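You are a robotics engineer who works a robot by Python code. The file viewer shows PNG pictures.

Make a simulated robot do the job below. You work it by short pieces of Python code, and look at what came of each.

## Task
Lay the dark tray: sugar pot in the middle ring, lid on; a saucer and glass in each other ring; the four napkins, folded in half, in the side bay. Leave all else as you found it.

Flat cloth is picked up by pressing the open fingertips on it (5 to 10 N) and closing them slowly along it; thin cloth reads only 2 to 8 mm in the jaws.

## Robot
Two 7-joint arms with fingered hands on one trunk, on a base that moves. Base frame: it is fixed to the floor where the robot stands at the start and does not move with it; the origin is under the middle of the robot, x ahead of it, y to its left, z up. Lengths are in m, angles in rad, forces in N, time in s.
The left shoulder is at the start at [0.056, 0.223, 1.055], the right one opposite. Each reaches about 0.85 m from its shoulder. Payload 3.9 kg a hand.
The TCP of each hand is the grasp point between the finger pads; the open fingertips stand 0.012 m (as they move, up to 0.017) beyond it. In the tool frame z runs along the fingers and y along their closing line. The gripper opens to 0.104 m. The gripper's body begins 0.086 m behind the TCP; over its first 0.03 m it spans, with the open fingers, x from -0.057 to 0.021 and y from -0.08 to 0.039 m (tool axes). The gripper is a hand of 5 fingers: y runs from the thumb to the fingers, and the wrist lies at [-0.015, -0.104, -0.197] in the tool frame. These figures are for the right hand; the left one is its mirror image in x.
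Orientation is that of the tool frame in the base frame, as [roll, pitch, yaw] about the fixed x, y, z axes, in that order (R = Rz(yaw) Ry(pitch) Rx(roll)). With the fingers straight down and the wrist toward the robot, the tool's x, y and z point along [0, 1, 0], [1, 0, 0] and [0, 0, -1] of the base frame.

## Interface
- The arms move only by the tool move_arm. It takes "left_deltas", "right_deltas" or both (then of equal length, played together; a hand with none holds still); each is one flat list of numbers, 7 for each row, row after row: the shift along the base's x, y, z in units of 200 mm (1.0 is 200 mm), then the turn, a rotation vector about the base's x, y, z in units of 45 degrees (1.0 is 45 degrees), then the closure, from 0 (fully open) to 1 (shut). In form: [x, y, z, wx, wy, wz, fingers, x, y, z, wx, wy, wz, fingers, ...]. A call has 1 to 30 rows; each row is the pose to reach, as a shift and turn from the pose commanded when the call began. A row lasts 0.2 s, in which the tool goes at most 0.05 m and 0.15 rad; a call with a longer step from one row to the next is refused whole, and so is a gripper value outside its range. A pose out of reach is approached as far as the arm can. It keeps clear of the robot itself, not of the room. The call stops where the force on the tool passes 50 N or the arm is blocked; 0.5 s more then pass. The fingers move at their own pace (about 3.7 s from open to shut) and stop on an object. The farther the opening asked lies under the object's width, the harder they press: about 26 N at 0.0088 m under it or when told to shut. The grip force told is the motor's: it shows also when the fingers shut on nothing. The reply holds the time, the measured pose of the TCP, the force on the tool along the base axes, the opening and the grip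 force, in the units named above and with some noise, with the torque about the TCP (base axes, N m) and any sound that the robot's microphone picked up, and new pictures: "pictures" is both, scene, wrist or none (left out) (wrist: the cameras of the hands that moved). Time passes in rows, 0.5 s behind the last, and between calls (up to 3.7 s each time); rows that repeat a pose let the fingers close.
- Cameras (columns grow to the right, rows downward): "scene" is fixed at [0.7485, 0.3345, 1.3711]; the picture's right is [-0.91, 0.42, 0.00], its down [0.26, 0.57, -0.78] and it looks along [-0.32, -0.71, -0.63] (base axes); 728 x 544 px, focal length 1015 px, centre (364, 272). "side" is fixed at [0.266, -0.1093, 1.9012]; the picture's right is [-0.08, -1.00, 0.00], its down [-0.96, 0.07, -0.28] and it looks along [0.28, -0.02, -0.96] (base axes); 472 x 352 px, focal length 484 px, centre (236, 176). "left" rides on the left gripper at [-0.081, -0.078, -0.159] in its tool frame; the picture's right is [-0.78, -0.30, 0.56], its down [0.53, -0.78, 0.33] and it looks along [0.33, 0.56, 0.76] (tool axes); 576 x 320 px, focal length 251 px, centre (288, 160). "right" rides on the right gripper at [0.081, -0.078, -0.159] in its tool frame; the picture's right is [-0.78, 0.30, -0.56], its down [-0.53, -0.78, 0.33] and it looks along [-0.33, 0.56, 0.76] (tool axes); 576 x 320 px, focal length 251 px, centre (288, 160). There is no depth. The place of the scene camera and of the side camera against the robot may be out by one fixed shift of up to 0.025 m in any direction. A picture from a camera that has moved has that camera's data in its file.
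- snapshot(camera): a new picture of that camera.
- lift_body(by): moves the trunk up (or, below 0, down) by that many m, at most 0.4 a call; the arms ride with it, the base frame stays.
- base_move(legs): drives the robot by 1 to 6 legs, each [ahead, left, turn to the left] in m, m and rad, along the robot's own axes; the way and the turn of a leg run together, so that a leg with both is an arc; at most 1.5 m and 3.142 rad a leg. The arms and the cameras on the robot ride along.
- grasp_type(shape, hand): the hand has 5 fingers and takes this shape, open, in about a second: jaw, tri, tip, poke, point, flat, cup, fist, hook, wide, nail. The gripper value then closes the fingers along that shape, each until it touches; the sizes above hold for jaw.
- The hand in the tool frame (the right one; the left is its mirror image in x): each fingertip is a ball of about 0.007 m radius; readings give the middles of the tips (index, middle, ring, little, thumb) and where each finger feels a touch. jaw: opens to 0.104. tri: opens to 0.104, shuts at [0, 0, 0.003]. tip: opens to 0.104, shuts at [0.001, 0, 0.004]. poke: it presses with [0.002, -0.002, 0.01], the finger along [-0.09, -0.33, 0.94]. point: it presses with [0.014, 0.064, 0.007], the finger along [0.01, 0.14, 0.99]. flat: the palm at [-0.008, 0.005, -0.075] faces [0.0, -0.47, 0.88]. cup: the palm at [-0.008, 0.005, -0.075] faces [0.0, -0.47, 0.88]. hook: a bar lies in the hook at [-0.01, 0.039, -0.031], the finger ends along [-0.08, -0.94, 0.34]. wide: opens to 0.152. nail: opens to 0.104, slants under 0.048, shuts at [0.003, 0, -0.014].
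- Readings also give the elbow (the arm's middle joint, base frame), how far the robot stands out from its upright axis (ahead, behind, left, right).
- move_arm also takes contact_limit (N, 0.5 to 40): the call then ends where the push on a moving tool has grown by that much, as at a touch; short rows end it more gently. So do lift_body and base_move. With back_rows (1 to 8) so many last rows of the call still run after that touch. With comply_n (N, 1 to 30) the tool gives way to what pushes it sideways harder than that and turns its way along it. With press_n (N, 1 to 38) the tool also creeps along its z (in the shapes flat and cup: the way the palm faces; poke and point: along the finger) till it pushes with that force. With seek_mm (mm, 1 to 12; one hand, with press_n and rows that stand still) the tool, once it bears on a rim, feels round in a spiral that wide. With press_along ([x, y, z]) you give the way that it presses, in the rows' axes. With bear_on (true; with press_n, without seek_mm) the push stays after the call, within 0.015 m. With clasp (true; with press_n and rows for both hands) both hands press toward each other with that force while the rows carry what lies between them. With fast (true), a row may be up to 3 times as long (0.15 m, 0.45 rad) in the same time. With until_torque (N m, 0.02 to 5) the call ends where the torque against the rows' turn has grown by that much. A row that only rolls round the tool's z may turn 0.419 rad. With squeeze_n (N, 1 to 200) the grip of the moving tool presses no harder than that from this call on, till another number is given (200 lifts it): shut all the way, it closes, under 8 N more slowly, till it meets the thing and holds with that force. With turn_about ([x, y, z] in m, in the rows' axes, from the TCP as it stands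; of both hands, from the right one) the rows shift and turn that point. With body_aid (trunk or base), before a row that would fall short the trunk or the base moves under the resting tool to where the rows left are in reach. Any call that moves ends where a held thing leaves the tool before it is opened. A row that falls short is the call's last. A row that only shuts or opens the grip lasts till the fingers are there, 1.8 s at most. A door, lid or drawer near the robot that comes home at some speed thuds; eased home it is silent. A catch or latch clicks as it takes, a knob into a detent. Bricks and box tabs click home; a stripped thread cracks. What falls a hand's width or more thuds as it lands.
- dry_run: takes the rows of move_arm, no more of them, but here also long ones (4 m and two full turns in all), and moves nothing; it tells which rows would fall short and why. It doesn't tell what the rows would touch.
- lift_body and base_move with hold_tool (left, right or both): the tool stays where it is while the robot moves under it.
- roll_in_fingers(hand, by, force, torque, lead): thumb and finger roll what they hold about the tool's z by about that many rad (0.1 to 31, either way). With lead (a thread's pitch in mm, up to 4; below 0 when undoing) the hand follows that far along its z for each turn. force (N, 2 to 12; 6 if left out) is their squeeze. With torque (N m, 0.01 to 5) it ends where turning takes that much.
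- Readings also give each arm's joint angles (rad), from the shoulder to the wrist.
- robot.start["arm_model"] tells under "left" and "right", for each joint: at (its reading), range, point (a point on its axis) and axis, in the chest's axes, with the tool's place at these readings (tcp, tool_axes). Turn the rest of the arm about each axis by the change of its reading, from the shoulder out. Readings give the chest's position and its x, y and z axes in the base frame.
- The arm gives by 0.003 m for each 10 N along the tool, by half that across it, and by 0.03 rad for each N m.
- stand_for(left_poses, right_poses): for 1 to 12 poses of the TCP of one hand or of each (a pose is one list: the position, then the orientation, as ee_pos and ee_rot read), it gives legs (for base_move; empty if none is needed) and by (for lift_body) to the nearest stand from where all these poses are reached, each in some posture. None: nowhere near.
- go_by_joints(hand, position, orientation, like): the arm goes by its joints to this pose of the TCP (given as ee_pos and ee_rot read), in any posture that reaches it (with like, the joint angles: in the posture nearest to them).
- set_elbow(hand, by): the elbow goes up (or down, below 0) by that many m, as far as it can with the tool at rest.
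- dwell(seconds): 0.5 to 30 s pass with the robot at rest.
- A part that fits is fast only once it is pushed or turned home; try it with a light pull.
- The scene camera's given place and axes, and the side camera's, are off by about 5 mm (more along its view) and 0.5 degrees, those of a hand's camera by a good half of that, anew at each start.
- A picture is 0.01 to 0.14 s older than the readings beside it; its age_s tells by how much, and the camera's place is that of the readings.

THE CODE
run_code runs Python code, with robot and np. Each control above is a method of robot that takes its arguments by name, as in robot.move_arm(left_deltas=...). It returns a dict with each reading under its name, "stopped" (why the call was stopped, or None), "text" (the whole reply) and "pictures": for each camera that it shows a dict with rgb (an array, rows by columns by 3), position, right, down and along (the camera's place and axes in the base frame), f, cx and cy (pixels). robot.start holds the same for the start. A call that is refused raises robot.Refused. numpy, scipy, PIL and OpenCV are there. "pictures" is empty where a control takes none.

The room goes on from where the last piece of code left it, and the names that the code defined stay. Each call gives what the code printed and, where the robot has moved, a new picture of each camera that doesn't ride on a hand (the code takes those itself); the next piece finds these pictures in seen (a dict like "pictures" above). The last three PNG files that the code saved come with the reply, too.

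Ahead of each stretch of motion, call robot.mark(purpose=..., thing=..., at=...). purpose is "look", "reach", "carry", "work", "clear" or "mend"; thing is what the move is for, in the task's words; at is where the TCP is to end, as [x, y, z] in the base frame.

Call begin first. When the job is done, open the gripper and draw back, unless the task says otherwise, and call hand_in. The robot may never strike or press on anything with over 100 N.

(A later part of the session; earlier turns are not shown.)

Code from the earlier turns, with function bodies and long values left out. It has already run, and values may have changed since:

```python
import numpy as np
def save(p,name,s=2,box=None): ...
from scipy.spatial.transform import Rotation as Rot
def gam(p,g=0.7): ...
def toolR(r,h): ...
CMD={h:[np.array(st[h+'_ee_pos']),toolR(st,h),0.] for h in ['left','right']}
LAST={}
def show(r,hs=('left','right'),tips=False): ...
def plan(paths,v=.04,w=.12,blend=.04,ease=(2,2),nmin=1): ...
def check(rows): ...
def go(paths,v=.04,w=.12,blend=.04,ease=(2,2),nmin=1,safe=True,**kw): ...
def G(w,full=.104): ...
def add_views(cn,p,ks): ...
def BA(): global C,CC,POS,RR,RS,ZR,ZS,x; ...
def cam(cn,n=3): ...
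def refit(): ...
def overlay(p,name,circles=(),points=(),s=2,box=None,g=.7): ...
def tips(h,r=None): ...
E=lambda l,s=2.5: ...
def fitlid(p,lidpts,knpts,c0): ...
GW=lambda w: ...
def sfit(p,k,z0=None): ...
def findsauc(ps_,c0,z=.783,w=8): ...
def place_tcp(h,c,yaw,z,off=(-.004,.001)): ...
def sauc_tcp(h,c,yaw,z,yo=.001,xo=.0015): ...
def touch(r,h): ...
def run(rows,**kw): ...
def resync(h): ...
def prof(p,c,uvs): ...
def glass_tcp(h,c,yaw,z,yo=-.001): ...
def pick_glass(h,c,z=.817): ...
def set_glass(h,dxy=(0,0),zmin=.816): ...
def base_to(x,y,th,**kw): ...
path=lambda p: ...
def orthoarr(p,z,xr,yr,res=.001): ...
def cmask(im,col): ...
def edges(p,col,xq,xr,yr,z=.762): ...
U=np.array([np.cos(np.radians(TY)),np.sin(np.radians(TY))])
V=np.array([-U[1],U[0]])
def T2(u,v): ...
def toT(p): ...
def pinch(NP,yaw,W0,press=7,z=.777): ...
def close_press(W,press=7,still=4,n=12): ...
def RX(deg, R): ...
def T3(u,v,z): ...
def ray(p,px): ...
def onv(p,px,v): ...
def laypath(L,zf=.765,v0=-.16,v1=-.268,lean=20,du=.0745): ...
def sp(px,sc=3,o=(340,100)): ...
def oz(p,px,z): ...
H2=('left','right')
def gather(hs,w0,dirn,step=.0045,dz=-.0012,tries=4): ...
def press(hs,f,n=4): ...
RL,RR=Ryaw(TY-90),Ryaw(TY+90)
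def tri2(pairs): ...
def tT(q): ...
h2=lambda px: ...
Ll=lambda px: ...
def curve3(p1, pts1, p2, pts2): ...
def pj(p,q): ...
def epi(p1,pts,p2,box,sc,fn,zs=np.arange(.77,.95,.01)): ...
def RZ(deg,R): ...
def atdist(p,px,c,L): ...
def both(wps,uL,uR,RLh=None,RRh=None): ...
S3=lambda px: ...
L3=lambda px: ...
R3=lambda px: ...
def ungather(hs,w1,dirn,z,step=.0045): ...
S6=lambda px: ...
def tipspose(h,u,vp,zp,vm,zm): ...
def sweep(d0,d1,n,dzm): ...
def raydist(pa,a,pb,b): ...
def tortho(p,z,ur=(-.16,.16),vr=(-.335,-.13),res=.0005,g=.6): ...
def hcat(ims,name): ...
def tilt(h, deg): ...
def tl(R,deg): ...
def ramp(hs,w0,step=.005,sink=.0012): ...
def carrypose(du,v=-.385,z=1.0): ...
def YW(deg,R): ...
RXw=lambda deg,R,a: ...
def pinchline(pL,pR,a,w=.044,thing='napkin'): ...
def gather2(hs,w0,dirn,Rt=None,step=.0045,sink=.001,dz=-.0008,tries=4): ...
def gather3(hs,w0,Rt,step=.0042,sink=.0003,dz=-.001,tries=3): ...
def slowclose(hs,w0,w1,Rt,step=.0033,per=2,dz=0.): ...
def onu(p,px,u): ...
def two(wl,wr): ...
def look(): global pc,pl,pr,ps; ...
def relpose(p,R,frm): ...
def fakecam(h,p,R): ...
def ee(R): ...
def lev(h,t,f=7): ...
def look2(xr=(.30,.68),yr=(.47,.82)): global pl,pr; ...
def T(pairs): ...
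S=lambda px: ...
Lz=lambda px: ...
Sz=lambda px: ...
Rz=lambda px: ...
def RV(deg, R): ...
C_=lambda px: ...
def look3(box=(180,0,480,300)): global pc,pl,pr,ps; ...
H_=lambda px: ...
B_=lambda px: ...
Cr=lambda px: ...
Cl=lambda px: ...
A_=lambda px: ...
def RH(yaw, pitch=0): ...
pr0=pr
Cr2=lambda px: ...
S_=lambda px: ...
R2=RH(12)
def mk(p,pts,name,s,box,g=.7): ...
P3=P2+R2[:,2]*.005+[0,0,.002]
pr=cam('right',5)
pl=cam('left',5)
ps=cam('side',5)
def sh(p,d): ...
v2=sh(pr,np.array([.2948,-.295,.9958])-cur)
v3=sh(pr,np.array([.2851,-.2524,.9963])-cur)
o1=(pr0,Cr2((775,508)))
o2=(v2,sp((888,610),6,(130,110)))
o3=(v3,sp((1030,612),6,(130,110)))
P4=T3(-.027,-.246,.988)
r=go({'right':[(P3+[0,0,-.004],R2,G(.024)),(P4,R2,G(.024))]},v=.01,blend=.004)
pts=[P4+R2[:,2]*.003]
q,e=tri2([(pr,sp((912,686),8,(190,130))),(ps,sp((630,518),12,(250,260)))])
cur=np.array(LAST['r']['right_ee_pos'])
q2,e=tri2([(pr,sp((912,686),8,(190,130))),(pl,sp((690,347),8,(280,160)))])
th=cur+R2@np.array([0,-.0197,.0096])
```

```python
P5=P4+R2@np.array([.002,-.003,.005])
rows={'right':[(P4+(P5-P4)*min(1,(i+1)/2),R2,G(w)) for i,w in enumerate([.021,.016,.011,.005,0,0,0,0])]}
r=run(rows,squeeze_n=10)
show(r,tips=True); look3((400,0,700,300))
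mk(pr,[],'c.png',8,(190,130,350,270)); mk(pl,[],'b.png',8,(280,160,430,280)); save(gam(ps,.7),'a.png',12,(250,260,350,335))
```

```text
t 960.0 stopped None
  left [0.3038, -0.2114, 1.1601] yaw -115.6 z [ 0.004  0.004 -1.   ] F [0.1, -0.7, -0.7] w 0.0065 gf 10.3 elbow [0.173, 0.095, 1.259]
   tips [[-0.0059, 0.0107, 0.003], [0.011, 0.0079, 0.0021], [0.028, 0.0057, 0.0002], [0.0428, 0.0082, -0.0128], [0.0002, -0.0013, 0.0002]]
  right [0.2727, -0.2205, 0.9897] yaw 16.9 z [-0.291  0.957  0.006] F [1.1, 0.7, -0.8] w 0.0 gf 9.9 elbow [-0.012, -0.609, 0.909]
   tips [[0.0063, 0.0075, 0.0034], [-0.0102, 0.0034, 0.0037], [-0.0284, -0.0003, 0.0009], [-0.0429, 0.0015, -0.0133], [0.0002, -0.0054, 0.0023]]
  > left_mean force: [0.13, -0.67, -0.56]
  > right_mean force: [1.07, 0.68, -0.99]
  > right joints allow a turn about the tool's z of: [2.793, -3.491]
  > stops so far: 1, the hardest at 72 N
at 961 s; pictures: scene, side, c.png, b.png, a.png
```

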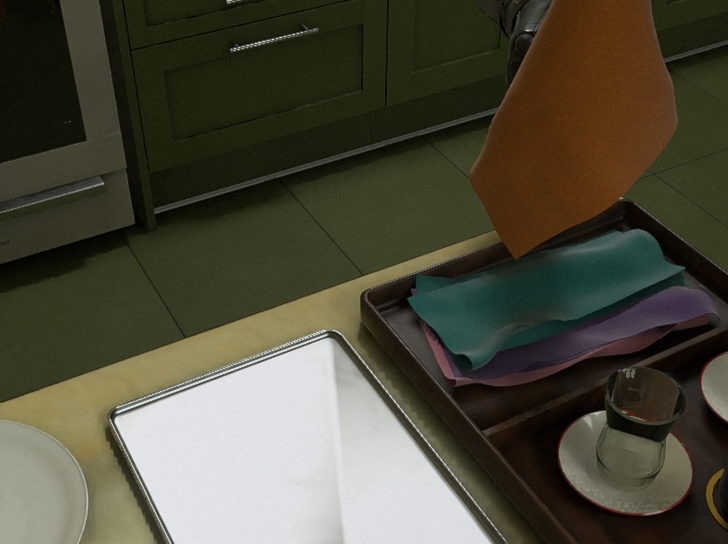

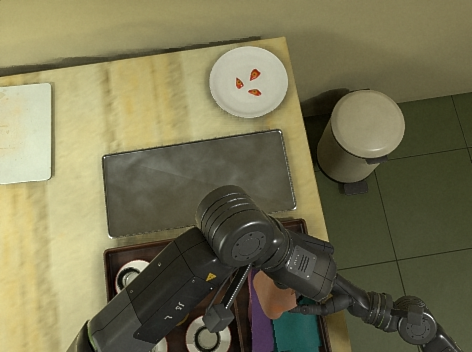

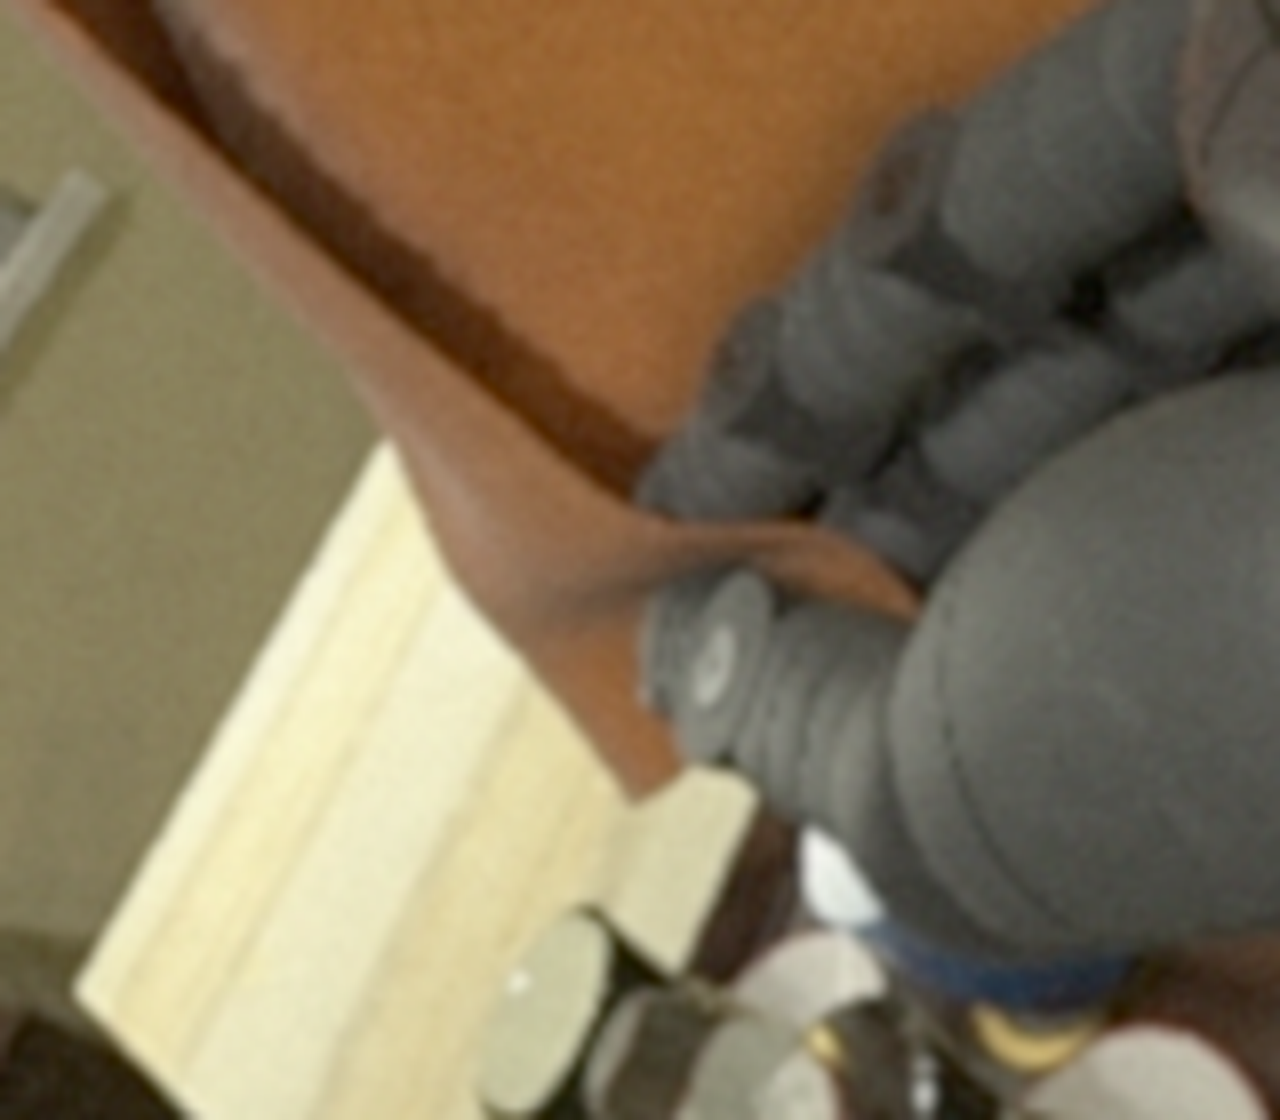

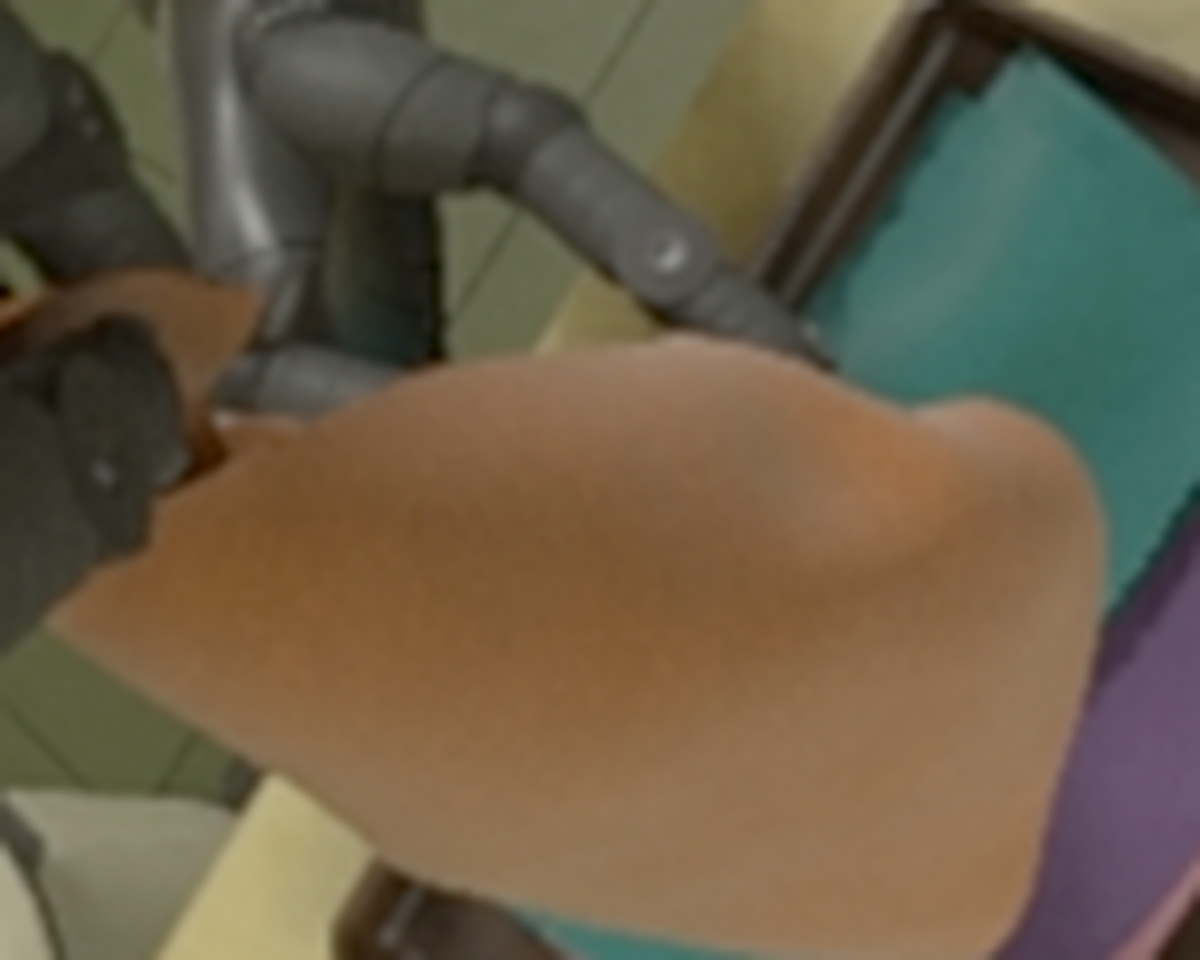

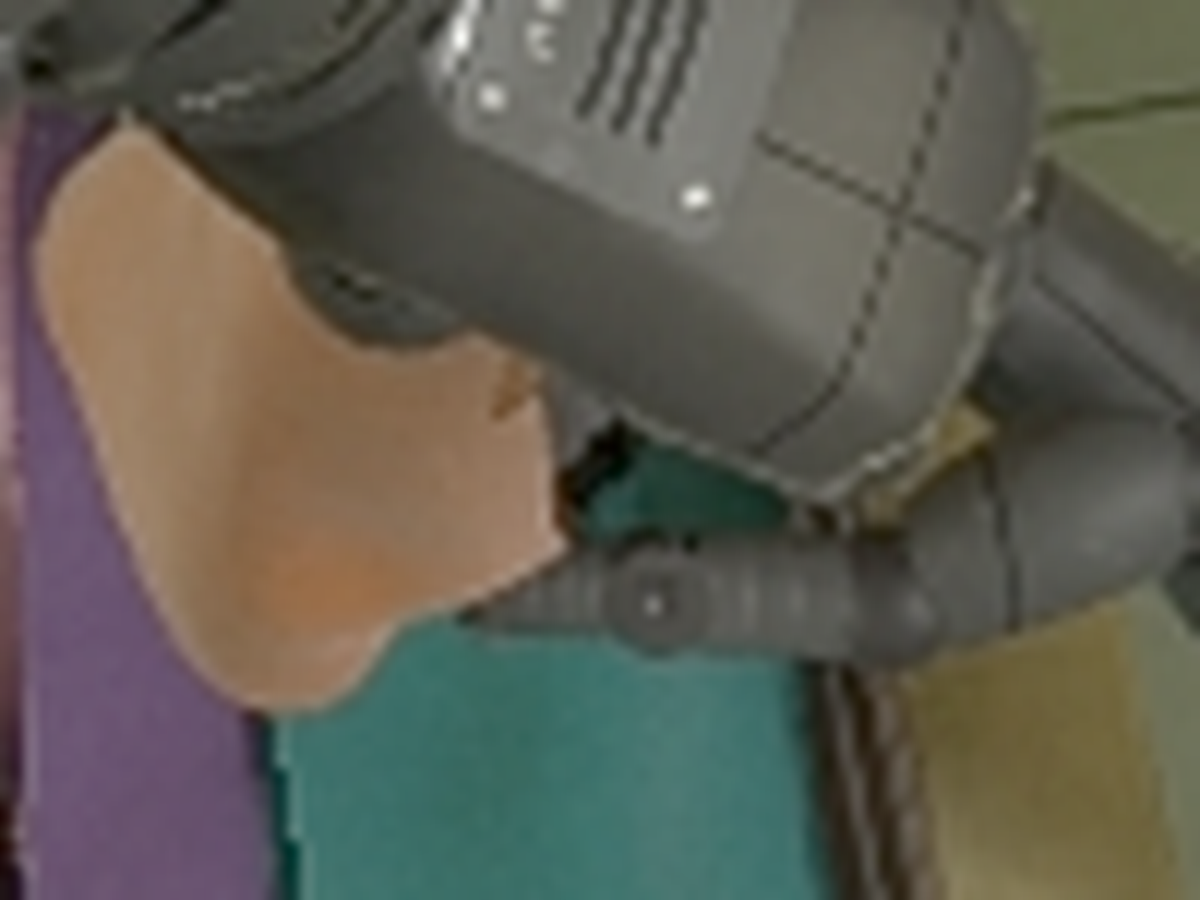

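```python
def LF(yaw=95,lean=0): return RX(lean,YW(yaw,RL))
def RN(az=45,pit=45,lean=0): return RX(lean,RH(az-90,pit))
for yaw,lean,az in ((95,0,45),(100,-10,45),(110,-15,30),(85,-15,45)):
    paths={'left':[(T3(.05,-.25,1.14),LF((yaw-30)/2,lean/2),1),(T3(.095,-.27,1.08),LF(yaw,lean),1),(T3(.1,-.31,1.02),LF(yaw,lean),1),(T3(.1,-.18,.9),LF(yaw,lean),1),(T3(.1,-.28,.82),LF(yaw,lean),1)],
           'right':[(T3(-.07,-.265,1.04),RN((az+102)/2,20),1),(T3(-.09,-.28,1.08),RN(az),1),(T3(-.1,-.31,1.02),RN(az),1),(T3(-.1,-.18,.9),RN(az),1),(T3(-.1,-.28,.82),RN(az),1)]}
    rows=plan(paths); print(yaw,lean,az,check(rows))
```

```text
95 0 45 (29, ['left hand would fall short: row 13, 14, 15, 16, 17, 18, 19, 20, 21, 22, 23, 24, 25, 26, 27, 28, 29 (row 13: joint 1, 7 at its end (1 is at the shoulder); short by 0.007 m and 0.122 rad; the last pose is in reach with the trunk moved by -0.05 m; with body_aid the robot looks for a place from which the rows are in reach)', 'right hand would fall short: row 5, 6, 7, 8, 9, 10, 11, 12, 13, 14, 15, 16, 17, 18, 19, 20, 21, 22, 23, 24, 25, 26, 27, 28, 29 (row 5: joint 4 at its end (1 is at the shoulder); short by 0.004 m and 0.035 rad; the last pose is in reach with the trunk moved by 0.1 m; with body_aid the robot looks for a place from which the rows are in reach)'])
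100 -10 45 (30, ['left hand would fall short: row 13, 14, 15, 16, 17, 18, 19, 20, 21, 22, 23, 24, 25, 26, 27, 28, 29, 30 (row 13: joint 1, 7 at its end (1 is at the shoulder); short by 0.005 m and 0.105 rad; the last pose is in reach with the trunk moved by -0.05 m; with body_aid the robot looks for a place from which the rows are in reach)', 'right hand would fall short: row 6, 7, 8, 9, 10, 11, 12, 13, 14, 15, 16, 17, 18, 19, 20, 21, 22, 23, 24, 25, 26, 27, 28, 29, 30 (row 6: joint 4 at its end (1 is at the shoulder); short by 0.011 m and 0.105 rad; the last pose is in reach with the trunk moved by 0.1 m; with body_aid the robot looks for a place from which the rows are in reach)'])
110 -15 30 (32, ['left hand would fall short: row 12, 13, 14, 15, 16, 17, 18, 19, 20, 21, 22, 23, 24, 25, 26, 27, 28, 29, 30 (row 12: joint 1, 7 at its end (1 is at the shoulder); short by 0.003 m and 0.087 rad; the last pose is in reach with the trunk moved by -0.05 m; with body_aid the robot looks for a place from which the rows are in reach)', 'right hand would fall short: row 5, 6, 7, 8, 9, 10, 11, 12, 13, 14, 15, 16, 17, 18, 19, 20, 21, 22, 23, 24, 25, 26, 27, 28, 29, 30 (row 5: joint 4 at its end (1 is at the shoulder); short by 0.003 m and 0.035 rad; the last pose is in reach with the trunk moved by 0.1 m; with body_aid the robot looks for a place from which the rows are in reach)'])
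85 -15 45 (28, ['left hand would fall short: row 14, 15, 16, 17, 18, 19, 20, 21, 22, 23, 24, 25, 26, 27, 28 (row 14: joint 1, 7 at its end (1 is at the shoulder); short by 0.008 m and 0.122 rad; the last pose is in reach with the trunk moved by -0.05 m; with body_aid the robot looks for a place from which the rows are in reach)', 'right hand would fall short: row 5, 6, 7, 8, 9, 10, 11, 12, 13, 14, 15, 16, 17, 18, 19, 20, 21, 22, 23, 24, 25, 26, 27, 28 (row 5: joint 4 at its end (1 is at the shoulder); short by 0.005 m and 0.052 rad; the last pose is in reach with the trunk moved by 0.1 m; with body_aid the robot looks for a place from which the rows are in reach)'])
at 961 s; pictures: scene, side
```

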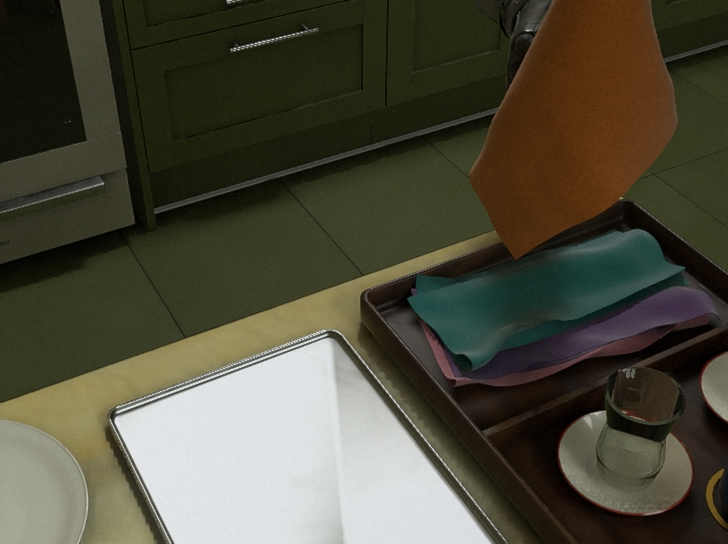

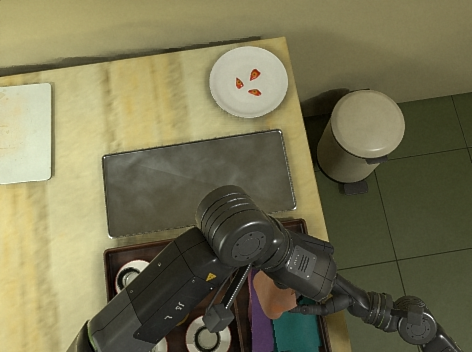

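```python
b0=np.array(LAST['r']['robot x, y, heading']); print(LAST['r']['left_joint angles'],LAST['r']['right_joint angles'])
def virt(paths,b):
    Rz_=Rot.from_euler('z',b0[2]-b[2]).as_matrix()
    return {h:[(Rz_@(p-np.r_[b[:2],0])+np.r_[b0[:2],0],Rz_@R,g) for p,R,g in l] for h,l in paths.items()}
def zpaths(yaw,lean,az,pit=45,rl=0,lp=0):
    RLz=RV(-lp,LF(yaw,lean)); RRz=RN(az,pit,rl)
    return {'left':[(T3(.095,-.27,1.08),RLz,1),(T3(.1,-.31,1.02),RLz,1),(T3(.1,-.18,.9),RLz,1),(T3(.1,-.28,.82),RLz,1)],
           'right':[(T3(-.09,-.28,1.08),RRz,1),(T3(-.1,-.31,1.02),RRz,1),(T3(-.1,-.18,.9),RRz,1),(T3(-.1,-.28,.82),RRz,1)]}
import re
def brief(c): return c[0],[re.sub(r'row ((\d+), )(\d+, )*(\d+) \(',r'row \2..\4 (',l)[:130] for l in c[1]]
for b in ((-.24,-.25,.09),(-.24,-.2,0),(-.22,-.3,.3),(-.26,-.3,.15),(-.2,-.15,0)):
    for yaw,lean,az in ((95,0,45),(90,-15,60)):
        print(b,yaw,lean,az,brief(check(plan(virt(zpaths(yaw,lean,az),b)))))
```

```text
[2.428, -0.106, -1.712, 0.841, -0.342, 1.545, 2.115] [0.063, 1.112, 0.063, 2.255, 2.368, -0.585, 0.452]
(-0.24, -0.25, 0.09) 95 0 45 (29, ['left hand would fall short: row 14..29 (row 14: joint 3, 7 at its end (1 is at the shoulder); short by 0.014 m and 0.122 rad; anot', 'right hand would fall short: row 7..29 (row 7: joint 4 at its end (1 is at the shoulder); short by 0.005 m and 0.052 rad; another '])
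(-0.24, -0.25, 0.09) 90 -15 60 (29, ['left hand would fall short: row 15..29 (row 15: joint 3, 7 at its end (1 is at the shoulder); short by 0.014 m and 0.122 rad; anot'])
(-0.24, -0.2, 0) 95 0 45 (30, ['left hand would fall short: row 14..30 (row 14: joint 3, 7 at its end (1 is at the shoulder); short by 0.013 m and 0.122 rad; anot', 'right hand would fall short: row 9..10 (row 9: joint 4 at its end (1 is at the shoulder); short by 0.009 m and 0.087 rad; another '])
(-0.24, -0.2, 0) 90 -15 60 (29, ['left hand would fall short: row 14..29 (row 14: joint 3, 7 at its end (1 is at the shoulder); short by 0.005 m and 0.052 rad; anot'])
(-0.22, -0.3, 0.3) 95 0 45 (28, ['left hand would fall short: row 14..28 (row 14: joint 3, 7 at its end (1 is at the shoulder); short by 0.013 m and 0.122 rad; anot', 'right hand would fall short: row 6..28 (row 6: joint 4 at its end (1 is at the shoulder); short by 0.007 m and 0.07 rad; another p'])
(-0.22, -0.3, 0.3) 90 -15 60 (27, ['left hand would fall short: row 14..27 (row 14: joint 3, 7 at its end (1 is at the shoulder); short by 0.006 m and 0.07 rad; anoth', 'right hand would fall short: row 7..27 (row 7: joint 4 at its end (1 is at the shoulder); short by 0.009 m and 0.087 rad; another '])
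(-0.26, -0.3, 0.15) 95 0 45 (29, ['left hand would fall short: row 14..29 (row 14: joint 3, 7 at its end (1 is at the shoulder); short by 0.007 m and 0.087 rad; anot', 'right hand would fall short: row 8..11 (row 8: joint 4 at its end (1 is at the shoulder); short by 0.011 m and 0.087 rad; another '])
(-0.26, -0.3, 0.15) 90 -15 60 (28, ['left hand would fall short: row 15..28 (row 15: joint 3, 7 at its end (1 is at the shoulder); short by 0.016 m and 0.14 rad; anoth'])
(-0.2, -0.15, 0) 95 0 45 (30, ['left hand would fall short: row 14..30 (row 14: joint 3, 7 at its end (1 is at the shoulder); short by 0.011 m and 0.14 rad; anoth', 'right hand would fall short: row 8..30 (row 8: joint 4 at its end (1 is at the shoulder); short by 0.008 m and 0.105 rad; the last'])
(-0.2, -0.15, 0) 90 -15 60 (29, ['left hand would fall short: row 14..29 (row 14: joint 3, 7 at its end (1 is at the shoulder); short by 0.006 m and 0.07 rad; anoth', 'right hand would fall short: row 16..29 (row 16: joint 4 at its end (1 is at the shoulder); short by 0.013 m and 0.0 rad; the last'])
at 961 s; pictures: scene, side
```

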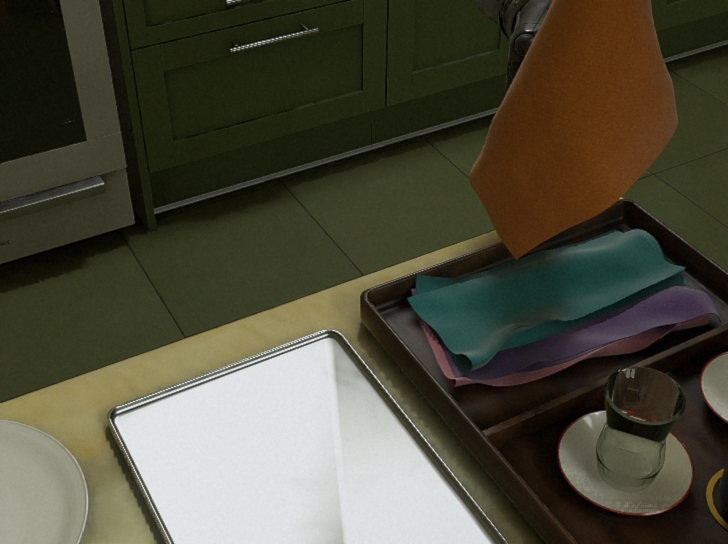

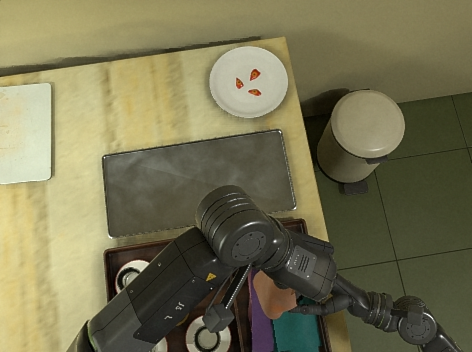

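```python
from scipy.optimize import least_squares
AM=robot.start['arm_model']
def chest(r): return np.array(r['chest position']),np.array(r['chest axes']).T
def fk(h,q,ch,full=False):
    m=AM[h]; R=np.eye(3); t=np.zeros(3); P=[]
    for i in range(7):
        ax=np.array(m['axis'][i]); ax=ax/np.linalg.norm(ax); p=np.array(m['point'][i])
        P.append(R@p+t)
        Ri=Rot.from_rotvec(ax*(q[i]-m['at'][i])).as_matrix()
        t=R@(p-Ri@p)+t; R=R@Ri
    p=ch[1]@(R@np.array(m['tcp'])+t)+ch[0]; Rt=ch[1]@R@np.array(m['tool_axes']).T
    return (p,Rt,[ch[1]@x+ch[0] for x in P]) if full else (p,Rt)
r=LAST['r']; ch0=chest(r)
for h in H2:
    p,R,P=fk(h,r[h+'_joint angles'],ch0,True); print(p.round(4),r[h+'_ee_pos'],np.degrees(Rot.from_matrix(R@toolR(r,h).T).magnitude()),P[3].round(3),r[h+'_elbow'],(R.T@(P[5]-p)).round(3),(R.T@(P[6]-p)).round(3))
def chb(b,dz=0):
    Rz_=Rot.from_euler('z',b[2]-b0[2]).as_matrix()
    return Rz_@(ch0[0]-np.r_[b0[:2],0])+np.r_[b[:2],dz],Rz_@ch0[1]
def ik(h,p,R,q0,ch,wq=.01,mar=.06,wr=.25):
    rg=np.array(AM[h]['range']); lo=rg[:,0]+mar; hi=rg[:,1]-mar
    def f(q):
        a_,b_=fk(h,q,ch); return np.r_[a_-p,wr*Rot.from_matrix(b_@R.T).as_rotvec(),wq*(q-q0)]
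    s=least_squares(f,np.clip(q0,lo+1e-4,hi-1e-4),bounds=(lo,hi)); e=f(s.x)
    return s.x,np.linalg.norm(e[:3]),np.degrees(np.linalg.norm(e[3:6])/wr)
qL0=np.array([1.946,0.232,-1.447,2.042,1.651,-1.007,1.5])
for b in (tuple(b0),(-.24,-.25,.09),(-.24,-.2,0)):
  for yaw in (90,120,150):
    out=[]
    for P_ in (T3(.1,-.31,1.05),T3(.1,-.18,.9),T3(.1,-.28,.82)):
        q,e,er=ik('left',P_,LF(yaw),qL0,chb(b),wq=.002); out.append((q.round(2).tolist(),round(e,3),round(er,1)))
    print(b,yaw); [print('   ',o) for o in out]
```

```text
[ 0.3026 -0.21    1.1617] [0.3038, -0.2114, 1.1601] 0.17059204510494574 [0.173 0.094 1.259] [0.173, 0.095, 1.259] [ 0.015 -0.104 -0.197] [ 0.015 -0.071 -0.153]
[ 0.2711 -0.2195  0.9912] [0.2727, -0.2205, 0.9897] 0.17067965159644877 [-0.012 -0.611  0.908] [-0.012, -0.609, 0.909] [-0.015 -0.105 -0.197] [-0.015 -0.071 -0.153]
(np.float64(-0.1178), np.float64(-0.0942), np.float64(0.09)) 90
    ([2.24, -0.34, -1.57, 0.98, 1.43, -1.5, 1.33], np.float64(0.008), np.float64(1.5))
    ([2.09, 0.04, -1.83, 1.62, 1.26, -1.32, 1.66], np.float64(0.0), np.float64(0.0))
    ([1.93, -0.3, -1.93, 1.26, 1.21, -1.25, 1.69], np.float64(0.0), np.float64(0.0))
(np.float64(-0.1178), np.float64(-0.0942), np.float64(0.09)) 120
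    ([2.24, -0.34, -1.57, 1.01, 1.43, -1.72, 1.79], np.float64(0.037), np.float64(7.7))
    ([2.13, -0.14, -1.88, 1.42, 1.44, -1.57, 2.04], np.float64(0.0), np.float64(0.0))
    ([1.63, -0.34, -1.57, 1.13, 0.87, -1.75, 1.92], np.float64(0.015), np.float64(3.1))
(np.float64(-0.1178), np.float64(-0.0942), np.float64(0.09)) 150
    ([2.23, -0.34, -1.57, 0.98, 1.54, -1.89, 2.23], np.float64(0.067), np.float64(13.5))
    ([2.08, -0.31, -1.91, 1.1, 1.61, -1.81, 2.33], np.float64(0.0), np.float64(0.0))
    ([1.66, -0.34, -1.57, 1.07, 1.05, -1.89, 2.36], np.float64(0.043), np.float64(8.8))
(-0.24, -0.25, 0.09) 90
    ([2.16, -0.11, -1.69, 0.81, 1.48, -1.35, 0.94], np.float64(0.0), np.float64(0.0))
    ([1.99, 0.33, -1.84, 1.38, 1.26, -1.13, 1.17], np.float64(0.0), np.float64(0.0))
    ([1.86, 0.04, -1.92, 1.16, 1.19, -1.06, 1.31], np.float64(0.0), np.float64(0.0))
(-0.24, -0.25, 0.09) 120
    ([2.11, -0.34, -1.59, 0.48, 1.24, -1.64, 1.26], np.float64(0.003), np.float64(0.7))
    ([2.03, 0.16, -1.91, 1.24, 1.29, -1.4, 1.63], np.float64(0.0), np.float64(0.0))
    ([1.85, -0.16, -1.96, 0.93, 1.26, -1.35, 1.69], np.float64(0.0), np.float64(0.0))
(-0.24, -0.25, 0.09) 150
    ([2.1, -0.34, -1.57, 0.51, 1.19, -1.86, 1.73], np.float64(0.033), np.float64(6.6))
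    ([1.98, -0.05, -1.94, 0.91, 1.4, -1.67, 1.93], np.float64(0.0), np.float64(0.0))
    ([1.67, -0.34, -1.58, 0.52, 0.92, -1.7, 1.87], np.float64(0.008), np.float64(1.5))
(-0.24, -0.2, 0) 90
    ([2.17, -0.13, -1.71, 0.77, 1.47, -1.38, 1.0], np.float64(0.0), np.float64(0.0))
    ([2.01, 0.33, -1.86, 1.41, 1.24, -1.18, 1.28], np.float64(0.0), np.float64(0.0))
    ([1.87, 0.03, -1.93, 1.15, 1.19, -1.11, 1.39], np.float64(0.0), np.float64(0.0))
(-0.24, -0.2, 0) 120
    ([2.11, -0.34, -1.58, 0.46, 1.21, -1.67, 1.32], np.float64(0.007), np.float64(1.4))
    ([2.03, 0.16, -1.92, 1.25, 1.3, -1.45, 1.72], np.float64(0.0), np.float64(0.0))
    ([1.85, -0.17, -1.96, 0.88, 1.27, -1.39, 1.73], np.float64(0.0), np.float64(0.0))
(-0.24, -0.2, 0) 150
    ([2.09, -0.34, -1.57, 0.48, 1.19, -1.88, 1.78], np.float64(0.037), np.float64(7.4))
    ([1.98, -0.04, -1.94, 0.91, 1.42, -1.72, 2.0], np.float64(0.0), np.float64(0.0))
    ([1.67, -0.34, -1.58, 0.49, 0.93, -1.72, 1.92], np.float64(0.011), np.float64(2.2))
at 961 s; pictures: none, as the robot has not moved
```

```python
Uv=np.r_[U[:2],0]; Vv=np.r_[V[:2],0]; Zv=np.array([0,0,1.])
def fkf(h,q,ch):
    m=AMn[h]; R=np.eye(3); t=np.zeros(3); P=[]
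    for i in range(7):
        K=m['K'][i]; p=m['p'][i]; a_=q[i]-m['at'][i]; P.append(R@p+t)
        Ri=np.eye(3)+np.sin(a_)*K+(1-np.cos(a_))*m['K2'][i]; t=R@(p-Ri@p)+t; R=R@Ri
    return ch[1]@(R@m['tcp']+t)+ch[0],ch[1]@R@m['ta'],np.array(P)@ch[1].T+ch[0]
def sk(a): a=np.array(a)/np.linalg.norm(a); return np.array([[0,-a[2],a[1]],[a[2],0,-a[0]],[-a[1],a[0],0]])
AMn={h:dict(K=[sk(a) for a in AM[h]['axis']],K2=[sk(a)@sk(a) for a in AM[h]['axis']],p=np.array(AM[h]['point']),at=np.array(AM[h]['at']),tcp=np.array(AM[h]['tcp']),ta=np.array(AM[h]['tool_axes']).T) for h in H2}
SP=np.array([[.006,.007,.004,.008],[.01,.03,-.035,.011],[.012,.025,-.075,.014],[-.042,.01,-.012,.008],[-.046,.028,-.04,.011],[-.046,.02,-.075,.014],[-.027,.008,0,.008],[0,-.008,.003,.008],[0,-.03,-.045,.013],[.005,-.035,-.09,.02],[-.015,0,-.09,.035],[-.015,-.045,-.12,.04],[-.015,-.075,-.158,.045],[-.015,-.104,-.197,.06],[.081,-.078,-.159,.03],[.04,-.075,-.156,.02]])
def spheres(h,p,R,P):
    S=SP.copy()
    if h=='left': S[:,0]*=-1
    C=S[:,:3]@R.T+p; w=C[13]; e=P[3]; s=P[1]
    fa=np.array([w+(e-w)*t for t in (.2,.4,.6,.8,1)]+[e+(s-e)*t for t in (.25,.5)])
    return np.r_[C,fa],np.r_[S[:,3],[.05]*4,.06,.055,.055]
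GL=[T3(u,v,0) for u in (-.08,.08) for v in (-.066,.095)]
def obst(C,rad):
    out=[]
    tv=(C[:,:2]-T3(0,0,0)[:2])@V; tu=(C[:,:2]-T3(0,0,0)[:2])@U
    # box over the set part of the tray, top 0.86
    d=np.linalg.norm(np.maximum(0,np.c_[np.abs(tu)-.13,np.abs(tv-.015)-.115,C[:,2]-.86]),axis=1)-rad
    d2=np.linalg.norm(np.maximum(0,np.c_[-tu-.2,-tv-.36,C[:,2]-.795]),axis=1)-rad
    return d,d2
def ideal(h,lean):
    side=-Zv*np.cos(np.radians(lean))+Vv*np.sin(np.radians(lean))
    if h=='right': x,z=Uv,side
    else: x,z=(-Uv+side)/2**.5,(Uv+side)/2**.5
    return np.c_[x,np.cross(z,x),z]
KP=[(-.31,1.03,0),(-.18,.90,0),(-.28,.825,55)]
def resid(X,b,dz,ret=False):
    ch=chb(b,dz); Q=X.reshape(3,2,7); res=[]; info=[]
    for k,(v,z,ln) in enumerate(KP):
        SS=[]; inf=[]
        for j,h in enumerate(H2):
            p,R,P=fkf(h,Q[k,j],ch); res+=list(100*(p-T3(.1 if h=='left' else -.1,v,z)))
            rv=Rot.from_matrix(R@ideal(h,ln).T).as_rotvec(); res+=list(rv*.5*np.linalg.norm(rv)**.5)
            C,rad=spheres(h,p,R,P); SS.append((C,rad)); d,d2=obst(C,rad)
            res+=list(60*np.minimum(0,d-.025))+list(60*np.minimum(0,d2-.008)); inf.append((R,np.degrees(np.linalg.norm(rv)),d.min(),d2.min(),np.linalg.norm(p-T3(.1 if h=='left' else -.1,v,z))))
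        D=np.linalg.norm(SS[0][0][:,None]-SS[1][0][None],axis=2)-SS[0][1][:,None]-SS[1][1][None]
        res+=list(40*np.minimum(0,D.min(1)-.04))+list(40*np.minimum(0,D.min(0)-.04)); info.append((inf,D.min()))
    res+=list(.15*(Q[1:]-Q[:-1]).ravel())
    return info if ret else np.array(res)
rg=np.array([AM[h]['range'] for h in H2]); lo=np.tile((rg[:,:,0]+.15).ravel(),3); hi=np.tile((rg[:,:,1]-.15).ravel(),3)
q0=np.tile(np.r_[[2.,.1,-1.7,1.2,1.3,-1.3,1.3],[.6,1.1,-.2,2.2,2.,-1.2,1.3]],3)
SOL={}
import time
for b,dz in ((tuple(b0),0),((-.22,-.22,.09),0),((-.22,-.1,-.1),0)):
    t0=time.time(); s=least_squares(resid,q0,bounds=(lo,hi),args=(b,dz),max_nfev=40); SOL[b]=s.x
    print(np.round(b,2),round(s.cost,3),round(time.time()-t0))
    M=np.c_[Uv,Vv,Zv].T
    for k,(inf,D) in enumerate(resid(s.x,b,dz,True)):
        print('  K',k,'gap',round(D,3))
        for j,(R,dev,d,d2,e) in enumerate(inf): print('     ',H2[j],s.x.reshape(3,2,7)[k,j].round(2),'dev',round(dev),'z',(M@R[:,2]).round(2),'x',(M@R[:,0]).round(2),round(d,3),round(d2,3),round(e,4))
```

```text
[-0.12 -0.09  0.09] 0.759 5
  K 0 gap 0.047
      left [ 2.11 -0.18 -1.53  1.37  1.24 -1.47  2.68] dev 51 z [ 0.29 -0.64 -0.71] x [-0.66  0.41 -0.63] 0.207 0.206 0.0001
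      right [ 1.44  1.4  -0.52  2.35  2.08 -1.71  2.37] dev 59 z [-0.    0.82 -0.58] x [0.93 0.22 0.3 ] 0.258 0.212 0.0001
  K 1 gap 0.04
      left [ 1.68  0.1  -1.35  1.58  1.18 -1.74  2.65] dev 51 z [ 0.09 -0.57 -0.82] x [-0.9   0.31 -0.31] 0.039 0.085 0.0001
      right [ 1.21  0.89 -0.83  2.33  1.81 -1.67  2.7 ] dev 63 z [-0.27  0.83 -0.48] x [ 0.96  0.27 -0.07] 0.077 0.084 0.0002
  K 2 gap 0.039
      left [ 1.6  -0.21 -1.65  1.45  0.66 -1.64  2.57] dev 71 z [ 0.32 -0.42 -0.85] x [-0.57  0.63 -0.53] 0.091 0.008 0.0003
      right [ 0.5   1.38 -0.47  2.34  1.78 -1.29  2.32] dev 13 z [-0.08  0.92 -0.39] x [ 1.    0.06 -0.06] 0.166 0.005 0.0008
[-0.22 -0.22  0.09] 0.658 5
  K 0 gap 0.039
      left [ 2.05  0.03 -1.54  1.22  1.3  -1.45  2.6 ] dev 42 z [ 0.37 -0.62 -0.69] x [-0.81  0.15 -0.57] 0.212 0.207 0.0001
      right [ 1.65  0.86 -0.87  2.25  1.54 -1.71  2.64] dev 60 z [ 0.16  0.8  -0.58] x [0.85 0.19 0.49] 0.259 0.207 0.0001
  K 1 gap 0.039
      left [ 1.9   0.26 -1.65  1.28  1.46 -1.51  2.65] dev 43 z [ 0.25 -0.53 -0.81] x [-0.96 -0.05 -0.27] 0.048 0.086 0.0
      right [ 1.31  0.5  -1.02  2.16  1.15 -1.61  2.6 ] dev 65 z [-0.04  0.83 -0.56] x [0.84 0.33 0.43] 0.078 0.077 0.0002
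  K 2 gap 0.039
      left [ 1.74  0.03 -1.78  1.37  0.8  -1.4   2.4 ] dev 67 z [ 0.33 -0.34 -0.88] x [-0.6   0.65 -0.47] 0.098 0.009 0.0002
      right [ 0.83  0.71 -0.63  2.1   1.35 -1.6   2.59] dev 13 z [ 0.02  0.93 -0.38] x [ 1.   -0.    0.03] 0.166 0.006 0.0009
[-0.22 -0.1  -0.1 ] 0.5 6
  K 0 gap 0.04
      left [ 2.03 -0.03 -1.54  1.12  1.24 -1.48  2.75] dev 44 z [ 0.37 -0.66 -0.65] x [-0.79  0.14 -0.59] 0.21 0.205 0.0001
      right [ 1.68  0.93 -0.92  2.24  1.41 -1.71  2.39] dev 53 z [ 0.34  0.65 -0.68] x [0.8  0.19 0.58] 0.257 0.207 0.0002
  K 1 gap 0.041
      left [ 1.95  0.16 -1.75  1.25  1.45 -1.58  2.78] dev 39 z [ 0.24 -0.44 -0.86] x [-0.95  0.08 -0.31] 0.049 0.085 0.0001
      right [ 1.38  0.5  -1.09  2.27  0.98 -1.83  2.48] dev 52 z [ 0.19  0.62 -0.76] x [0.78 0.37 0.5 ] 0.076 0.081 0.0007
  K 2 gap 0.04
      left [ 1.78 -0.1  -1.87  1.2   0.87 -1.46  2.45] dev 65 z [ 0.35 -0.29 -0.89] x [-0.54  0.72 -0.44] 0.099 0.011 0.0002
      right [ 0.85  0.8  -0.62  2.06  1.38 -1.56  2.52] dev 17 z [ 0.23  0.89 -0.41] x [ 0.97 -0.22  0.07] 0.166 0.007 0.0006
at 961 s; pictures: none, as the robot has not moved
```

```python
Q=SOL[tuple(b0)].reshape(3,2,7)
qa=np.array([LAST['r']['left_joint angles'],LAST['r']['right_joint angles']])
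PA=[np.array(CMD[h][0]) for h in H2]
def bez(pts,t):
    pts=[np.array(p) for p in pts]
    while len(pts)>1: pts=[a*(1-t)+b*t for a,b in zip(pts[:-1],pts[1:])]
    return pts[0]
pathP=[[PA[0],T3(.07,-.25,1.16),T3(.09,-.28,1.07)],[PA[1],T3(-.07,-.275,1.03),T3(-.09,-.28,1.07)]]
N=12
def res2(X,ret=False):
    QQ=np.r_[qa[None],X.reshape(N,2,7)]; res=[]; info=[]
    for k in range(1,N+1):
        SS=[]; inf=[]
        for j,h in enumerate(H2):
            p,R,P=fkf(h,QQ[k,j],ch0); res+=list(100*(p-bez(pathP[j],k/N))); SS.append(spheres(h,p,R,P)); inf.append((p,R))
        D=np.linalg.norm(SS[0][0][:,None]-SS[1][0][None],axis=2)-SS[0][1][:,None]-SS[1][1][None]
        res+=list(40*np.minimum(0,D.min(1)-.04)); info.append((inf,D.min()))
    res+=list(1.0*(QQ[1:]-QQ[:-1]).ravel())+list(3*(QQ[-1]-Q[0]).ravel())
    return info if ret else np.array(res)
lo2=np.tile((rg[:,:,0]+.1).ravel(),N); hi2=np.tile((rg[:,:,1]-.1).ravel(),N)
x0=np.array([qa+(Q[0]-qa)*k/N for k in range(1,N+1)]).ravel()
s=least_squares(res2,np.clip(x0,lo2+1e-3,hi2-1e-3),bounds=(lo2,hi2),max_nfev=15); QQ=s.x.reshape(N,2,7); info=res2(s.x,True)
for k,(inf,D) in enumerate(info): print(k,round(D,3),round(np.linalg.norm(inf[0][0]-inf[1][0]),3),QQ[k,0].round(2),(M@inf[0][1][:,2]).round(2),(M@inf[0][1][:,0]).round(2),'|',QQ[k,1].round(2),(M@inf[1][1][:,2]).round(2))
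spread={h:[(bez(pathP[j],(k+1)/N),info[k][0][j][1],1) for k in range(N)] for j,h in enumerate(H2)}
rows=plan(spread,v=.03,w=.12,blend=.003); print(check(rows))
```

```text
0 0.135 0.17 [ 2.38  0.02 -1.75  0.98 -0.21  1.33  2.15] [-0.1  -0.19 -0.98] [ 0.92 -0.38 -0.03] | [ 0.16  1.18  0.05  2.22  2.34 -0.73  0.6 ] [-0.3   0.95 -0.06]
1 0.129 0.168 [ 2.34  0.13 -1.79  1.12 -0.08  1.11  2.19] [-0.21 -0.36 -0.91] [ 0.96 -0.25 -0.12] | [ 0.27  1.24  0.02  2.19  2.32 -0.85  0.76] [-0.36  0.93 -0.12]
2 0.124 0.166 [ 2.3   0.22 -1.81  1.27  0.06  0.88  2.23] [-0.28 -0.52 -0.81] [ 0.96 -0.12 -0.26] | [ 0.39  1.28 -0.02  2.18  2.29 -0.95  0.91] [-0.39  0.91 -0.16]
3 0.117 0.165 [ 2.26  0.3  -1.83  1.41  0.2   0.65  2.27] [-0.33 -0.65 -0.68] [ 0.9  -0.   -0.43] | [ 0.5   1.32 -0.07  2.18  2.26 -1.05  1.07] [-0.4   0.89 -0.2 ]
4 0.113 0.164 [ 2.23  0.36 -1.84  1.55  0.34  0.41  2.31] [-0.32 -0.76 -0.56] [ 0.79  0.11 -0.6 ] | [ 0.62  1.34 -0.12  2.19  2.23 -1.14  1.23] [-0.4   0.89 -0.23]
5 0.109 0.164 [ 2.21  0.39 -1.83  1.68  0.49  0.15  2.35] [-0.28 -0.84 -0.47] [ 0.63  0.21 -0.75] | [ 0.74  1.36 -0.17  2.2   2.21 -1.22  1.39] [-0.37  0.89 -0.26]
6 0.108 0.164 [ 2.21  0.4  -1.8   1.78  0.64 -0.12  2.39] [-0.19 -0.89 -0.42] [ 0.43  0.31 -0.85] | [ 0.86  1.36 -0.22  2.21  2.18 -1.3   1.55] [-0.34  0.89 -0.3 ]
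7 0.109 0.165 [ 2.22  0.37 -1.75  1.84  0.8  -0.41  2.44] [-0.08 -0.9  -0.42] [ 0.22  0.4  -0.89] | [ 0.98  1.37 -0.27  2.23  2.16 -1.37  1.71] [-0.29  0.9  -0.33]
8 0.113 0.167 [ 2.23  0.3  -1.68  1.85  0.95 -0.71  2.49] [ 0.04 -0.88 -0.47] [ 0.01  0.47 -0.88] | [ 1.1   1.36 -0.32  2.25  2.14 -1.44  1.87] [-0.24  0.9  -0.37]
9 0.117 0.17 [ 2.23  0.19 -1.61  1.79  1.08 -1.    2.54] [ 0.15 -0.82 -0.55] [-0.21  0.52 -0.83] | [ 1.23  1.36 -0.37  2.27  2.12 -1.5   2.03] [-0.17  0.9  -0.4 ]
10 0.093 0.174 [ 2.22  0.06 -1.55  1.66  1.19 -1.28  2.6 ] [ 0.24 -0.73 -0.63] [-0.43  0.51 -0.75] | [ 1.35  1.34 -0.42  2.3   2.1  -1.57  2.19] [-0.09  0.9  -0.44]
11 0.062 0.18 [ 2.19 -0.1  -1.5   1.47  1.27 -1.53  2.66] [ 0.31 -0.62 -0.72] [-0.63  0.43 -0.65] | [ 1.47  1.33 -0.47  2.32  2.09 -1.63  2.36] [-0.    0.88 -0.47]
(29, ['every row is in reach'])
at 961 s; pictures: scene, side
```

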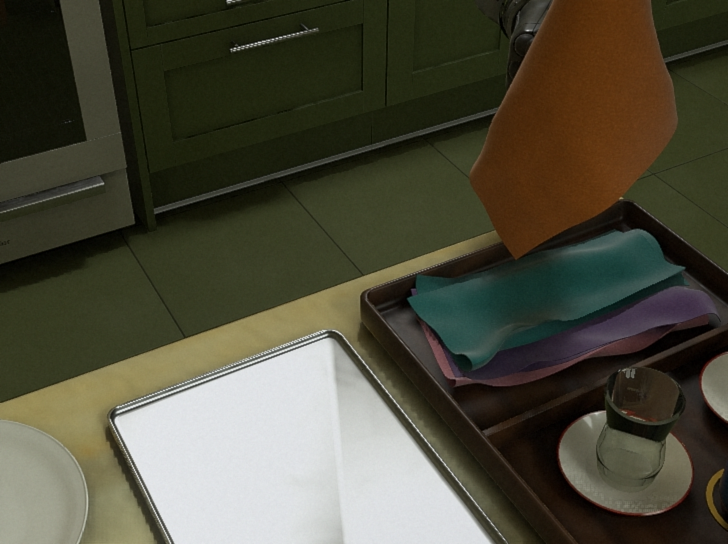

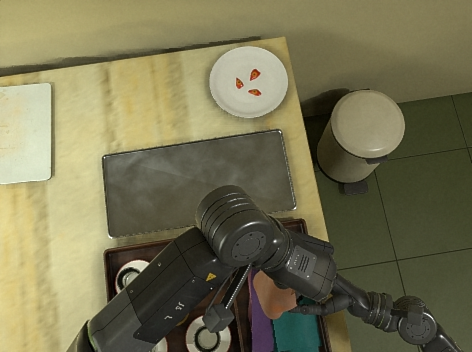

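```python
KR={h:[fkf(h,Q[k,j],ch0)[1] for k in range(3)] for j,h in enumerate(H2)}
full={h:spread[h]+[(T3(.1 if h=='left' else -.1,KP[k][0],KP[k][1]),KR[h][k],1) for k in range(3)] for h in H2}
c=check(plan(full,v=.03,w=.12,blend=.003)); print(c)
robot.mark(purpose='work',thing='orange napkin',at=T3(.09,-.28,1.07).tolist())
r=run(rows,squeeze_n=10); show(r,tips=True); print(r['left_joint angles'],r['right_joint angles'])
look3((380,0,728,348))
```

```text
(42, ["left hand would fall short: row 24, 25, 26, 27 (row 24: the arm would meet the robot's body; short by 0.024 m and 2.496 rad; the last pose is in reach with the trunk moved by -0.05 m; with body_aid the robot looks for a place from which the rows are in reach)"])
t 967.4 stopped None
  left [0.3964, -0.2489, 1.0698] yaw 47.0 z [ 0.36  -0.595 -0.718] F [0.0, -0.4, -0.3] w 0.0065 gf 10.0 elbow [0.179, 0.098, 1.252]
   tips [[-0.0059, 0.0107, 0.003], [0.011, 0.0079, 0.0021], [0.028, 0.0057, 0.0002], [0.0428, 0.0082, -0.0128], [0.0002, -0.0013, 0.0002]]
  right [0.2169, -0.2633, 1.0702] yaw -33.4 z [-0.075  0.886 -0.458] F [0.7, 0.7, -0.7] w 0.0 gf 10.5 elbow [0.08, -0.621, 1.042]
   tips [[0.0065, 0.0064, 0.0037], [-0.0111, 0.0019, 0.0029], [-0.0284, -0.0003, 0.0009], [-0.0429, 0.0015, -0.0133], [0.0014, -0.0051, 0.0023]]
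  > left joints allow a turn about the tool's z of: [6.283, -0.873]
  > right joints allow a turn about the tool's z of: [0.873, -2.094]
  > stops so far: 1, the hardest at 72 N
[2.395, -0.099, -1.714, 1.482, 1.491, -1.319, 2.709] [1.4, 1.299, -0.384, 2.332, 2.079, -1.642, 2.372]
at 968 s; pictures: scene, side, a.png, b.png, c.png
```

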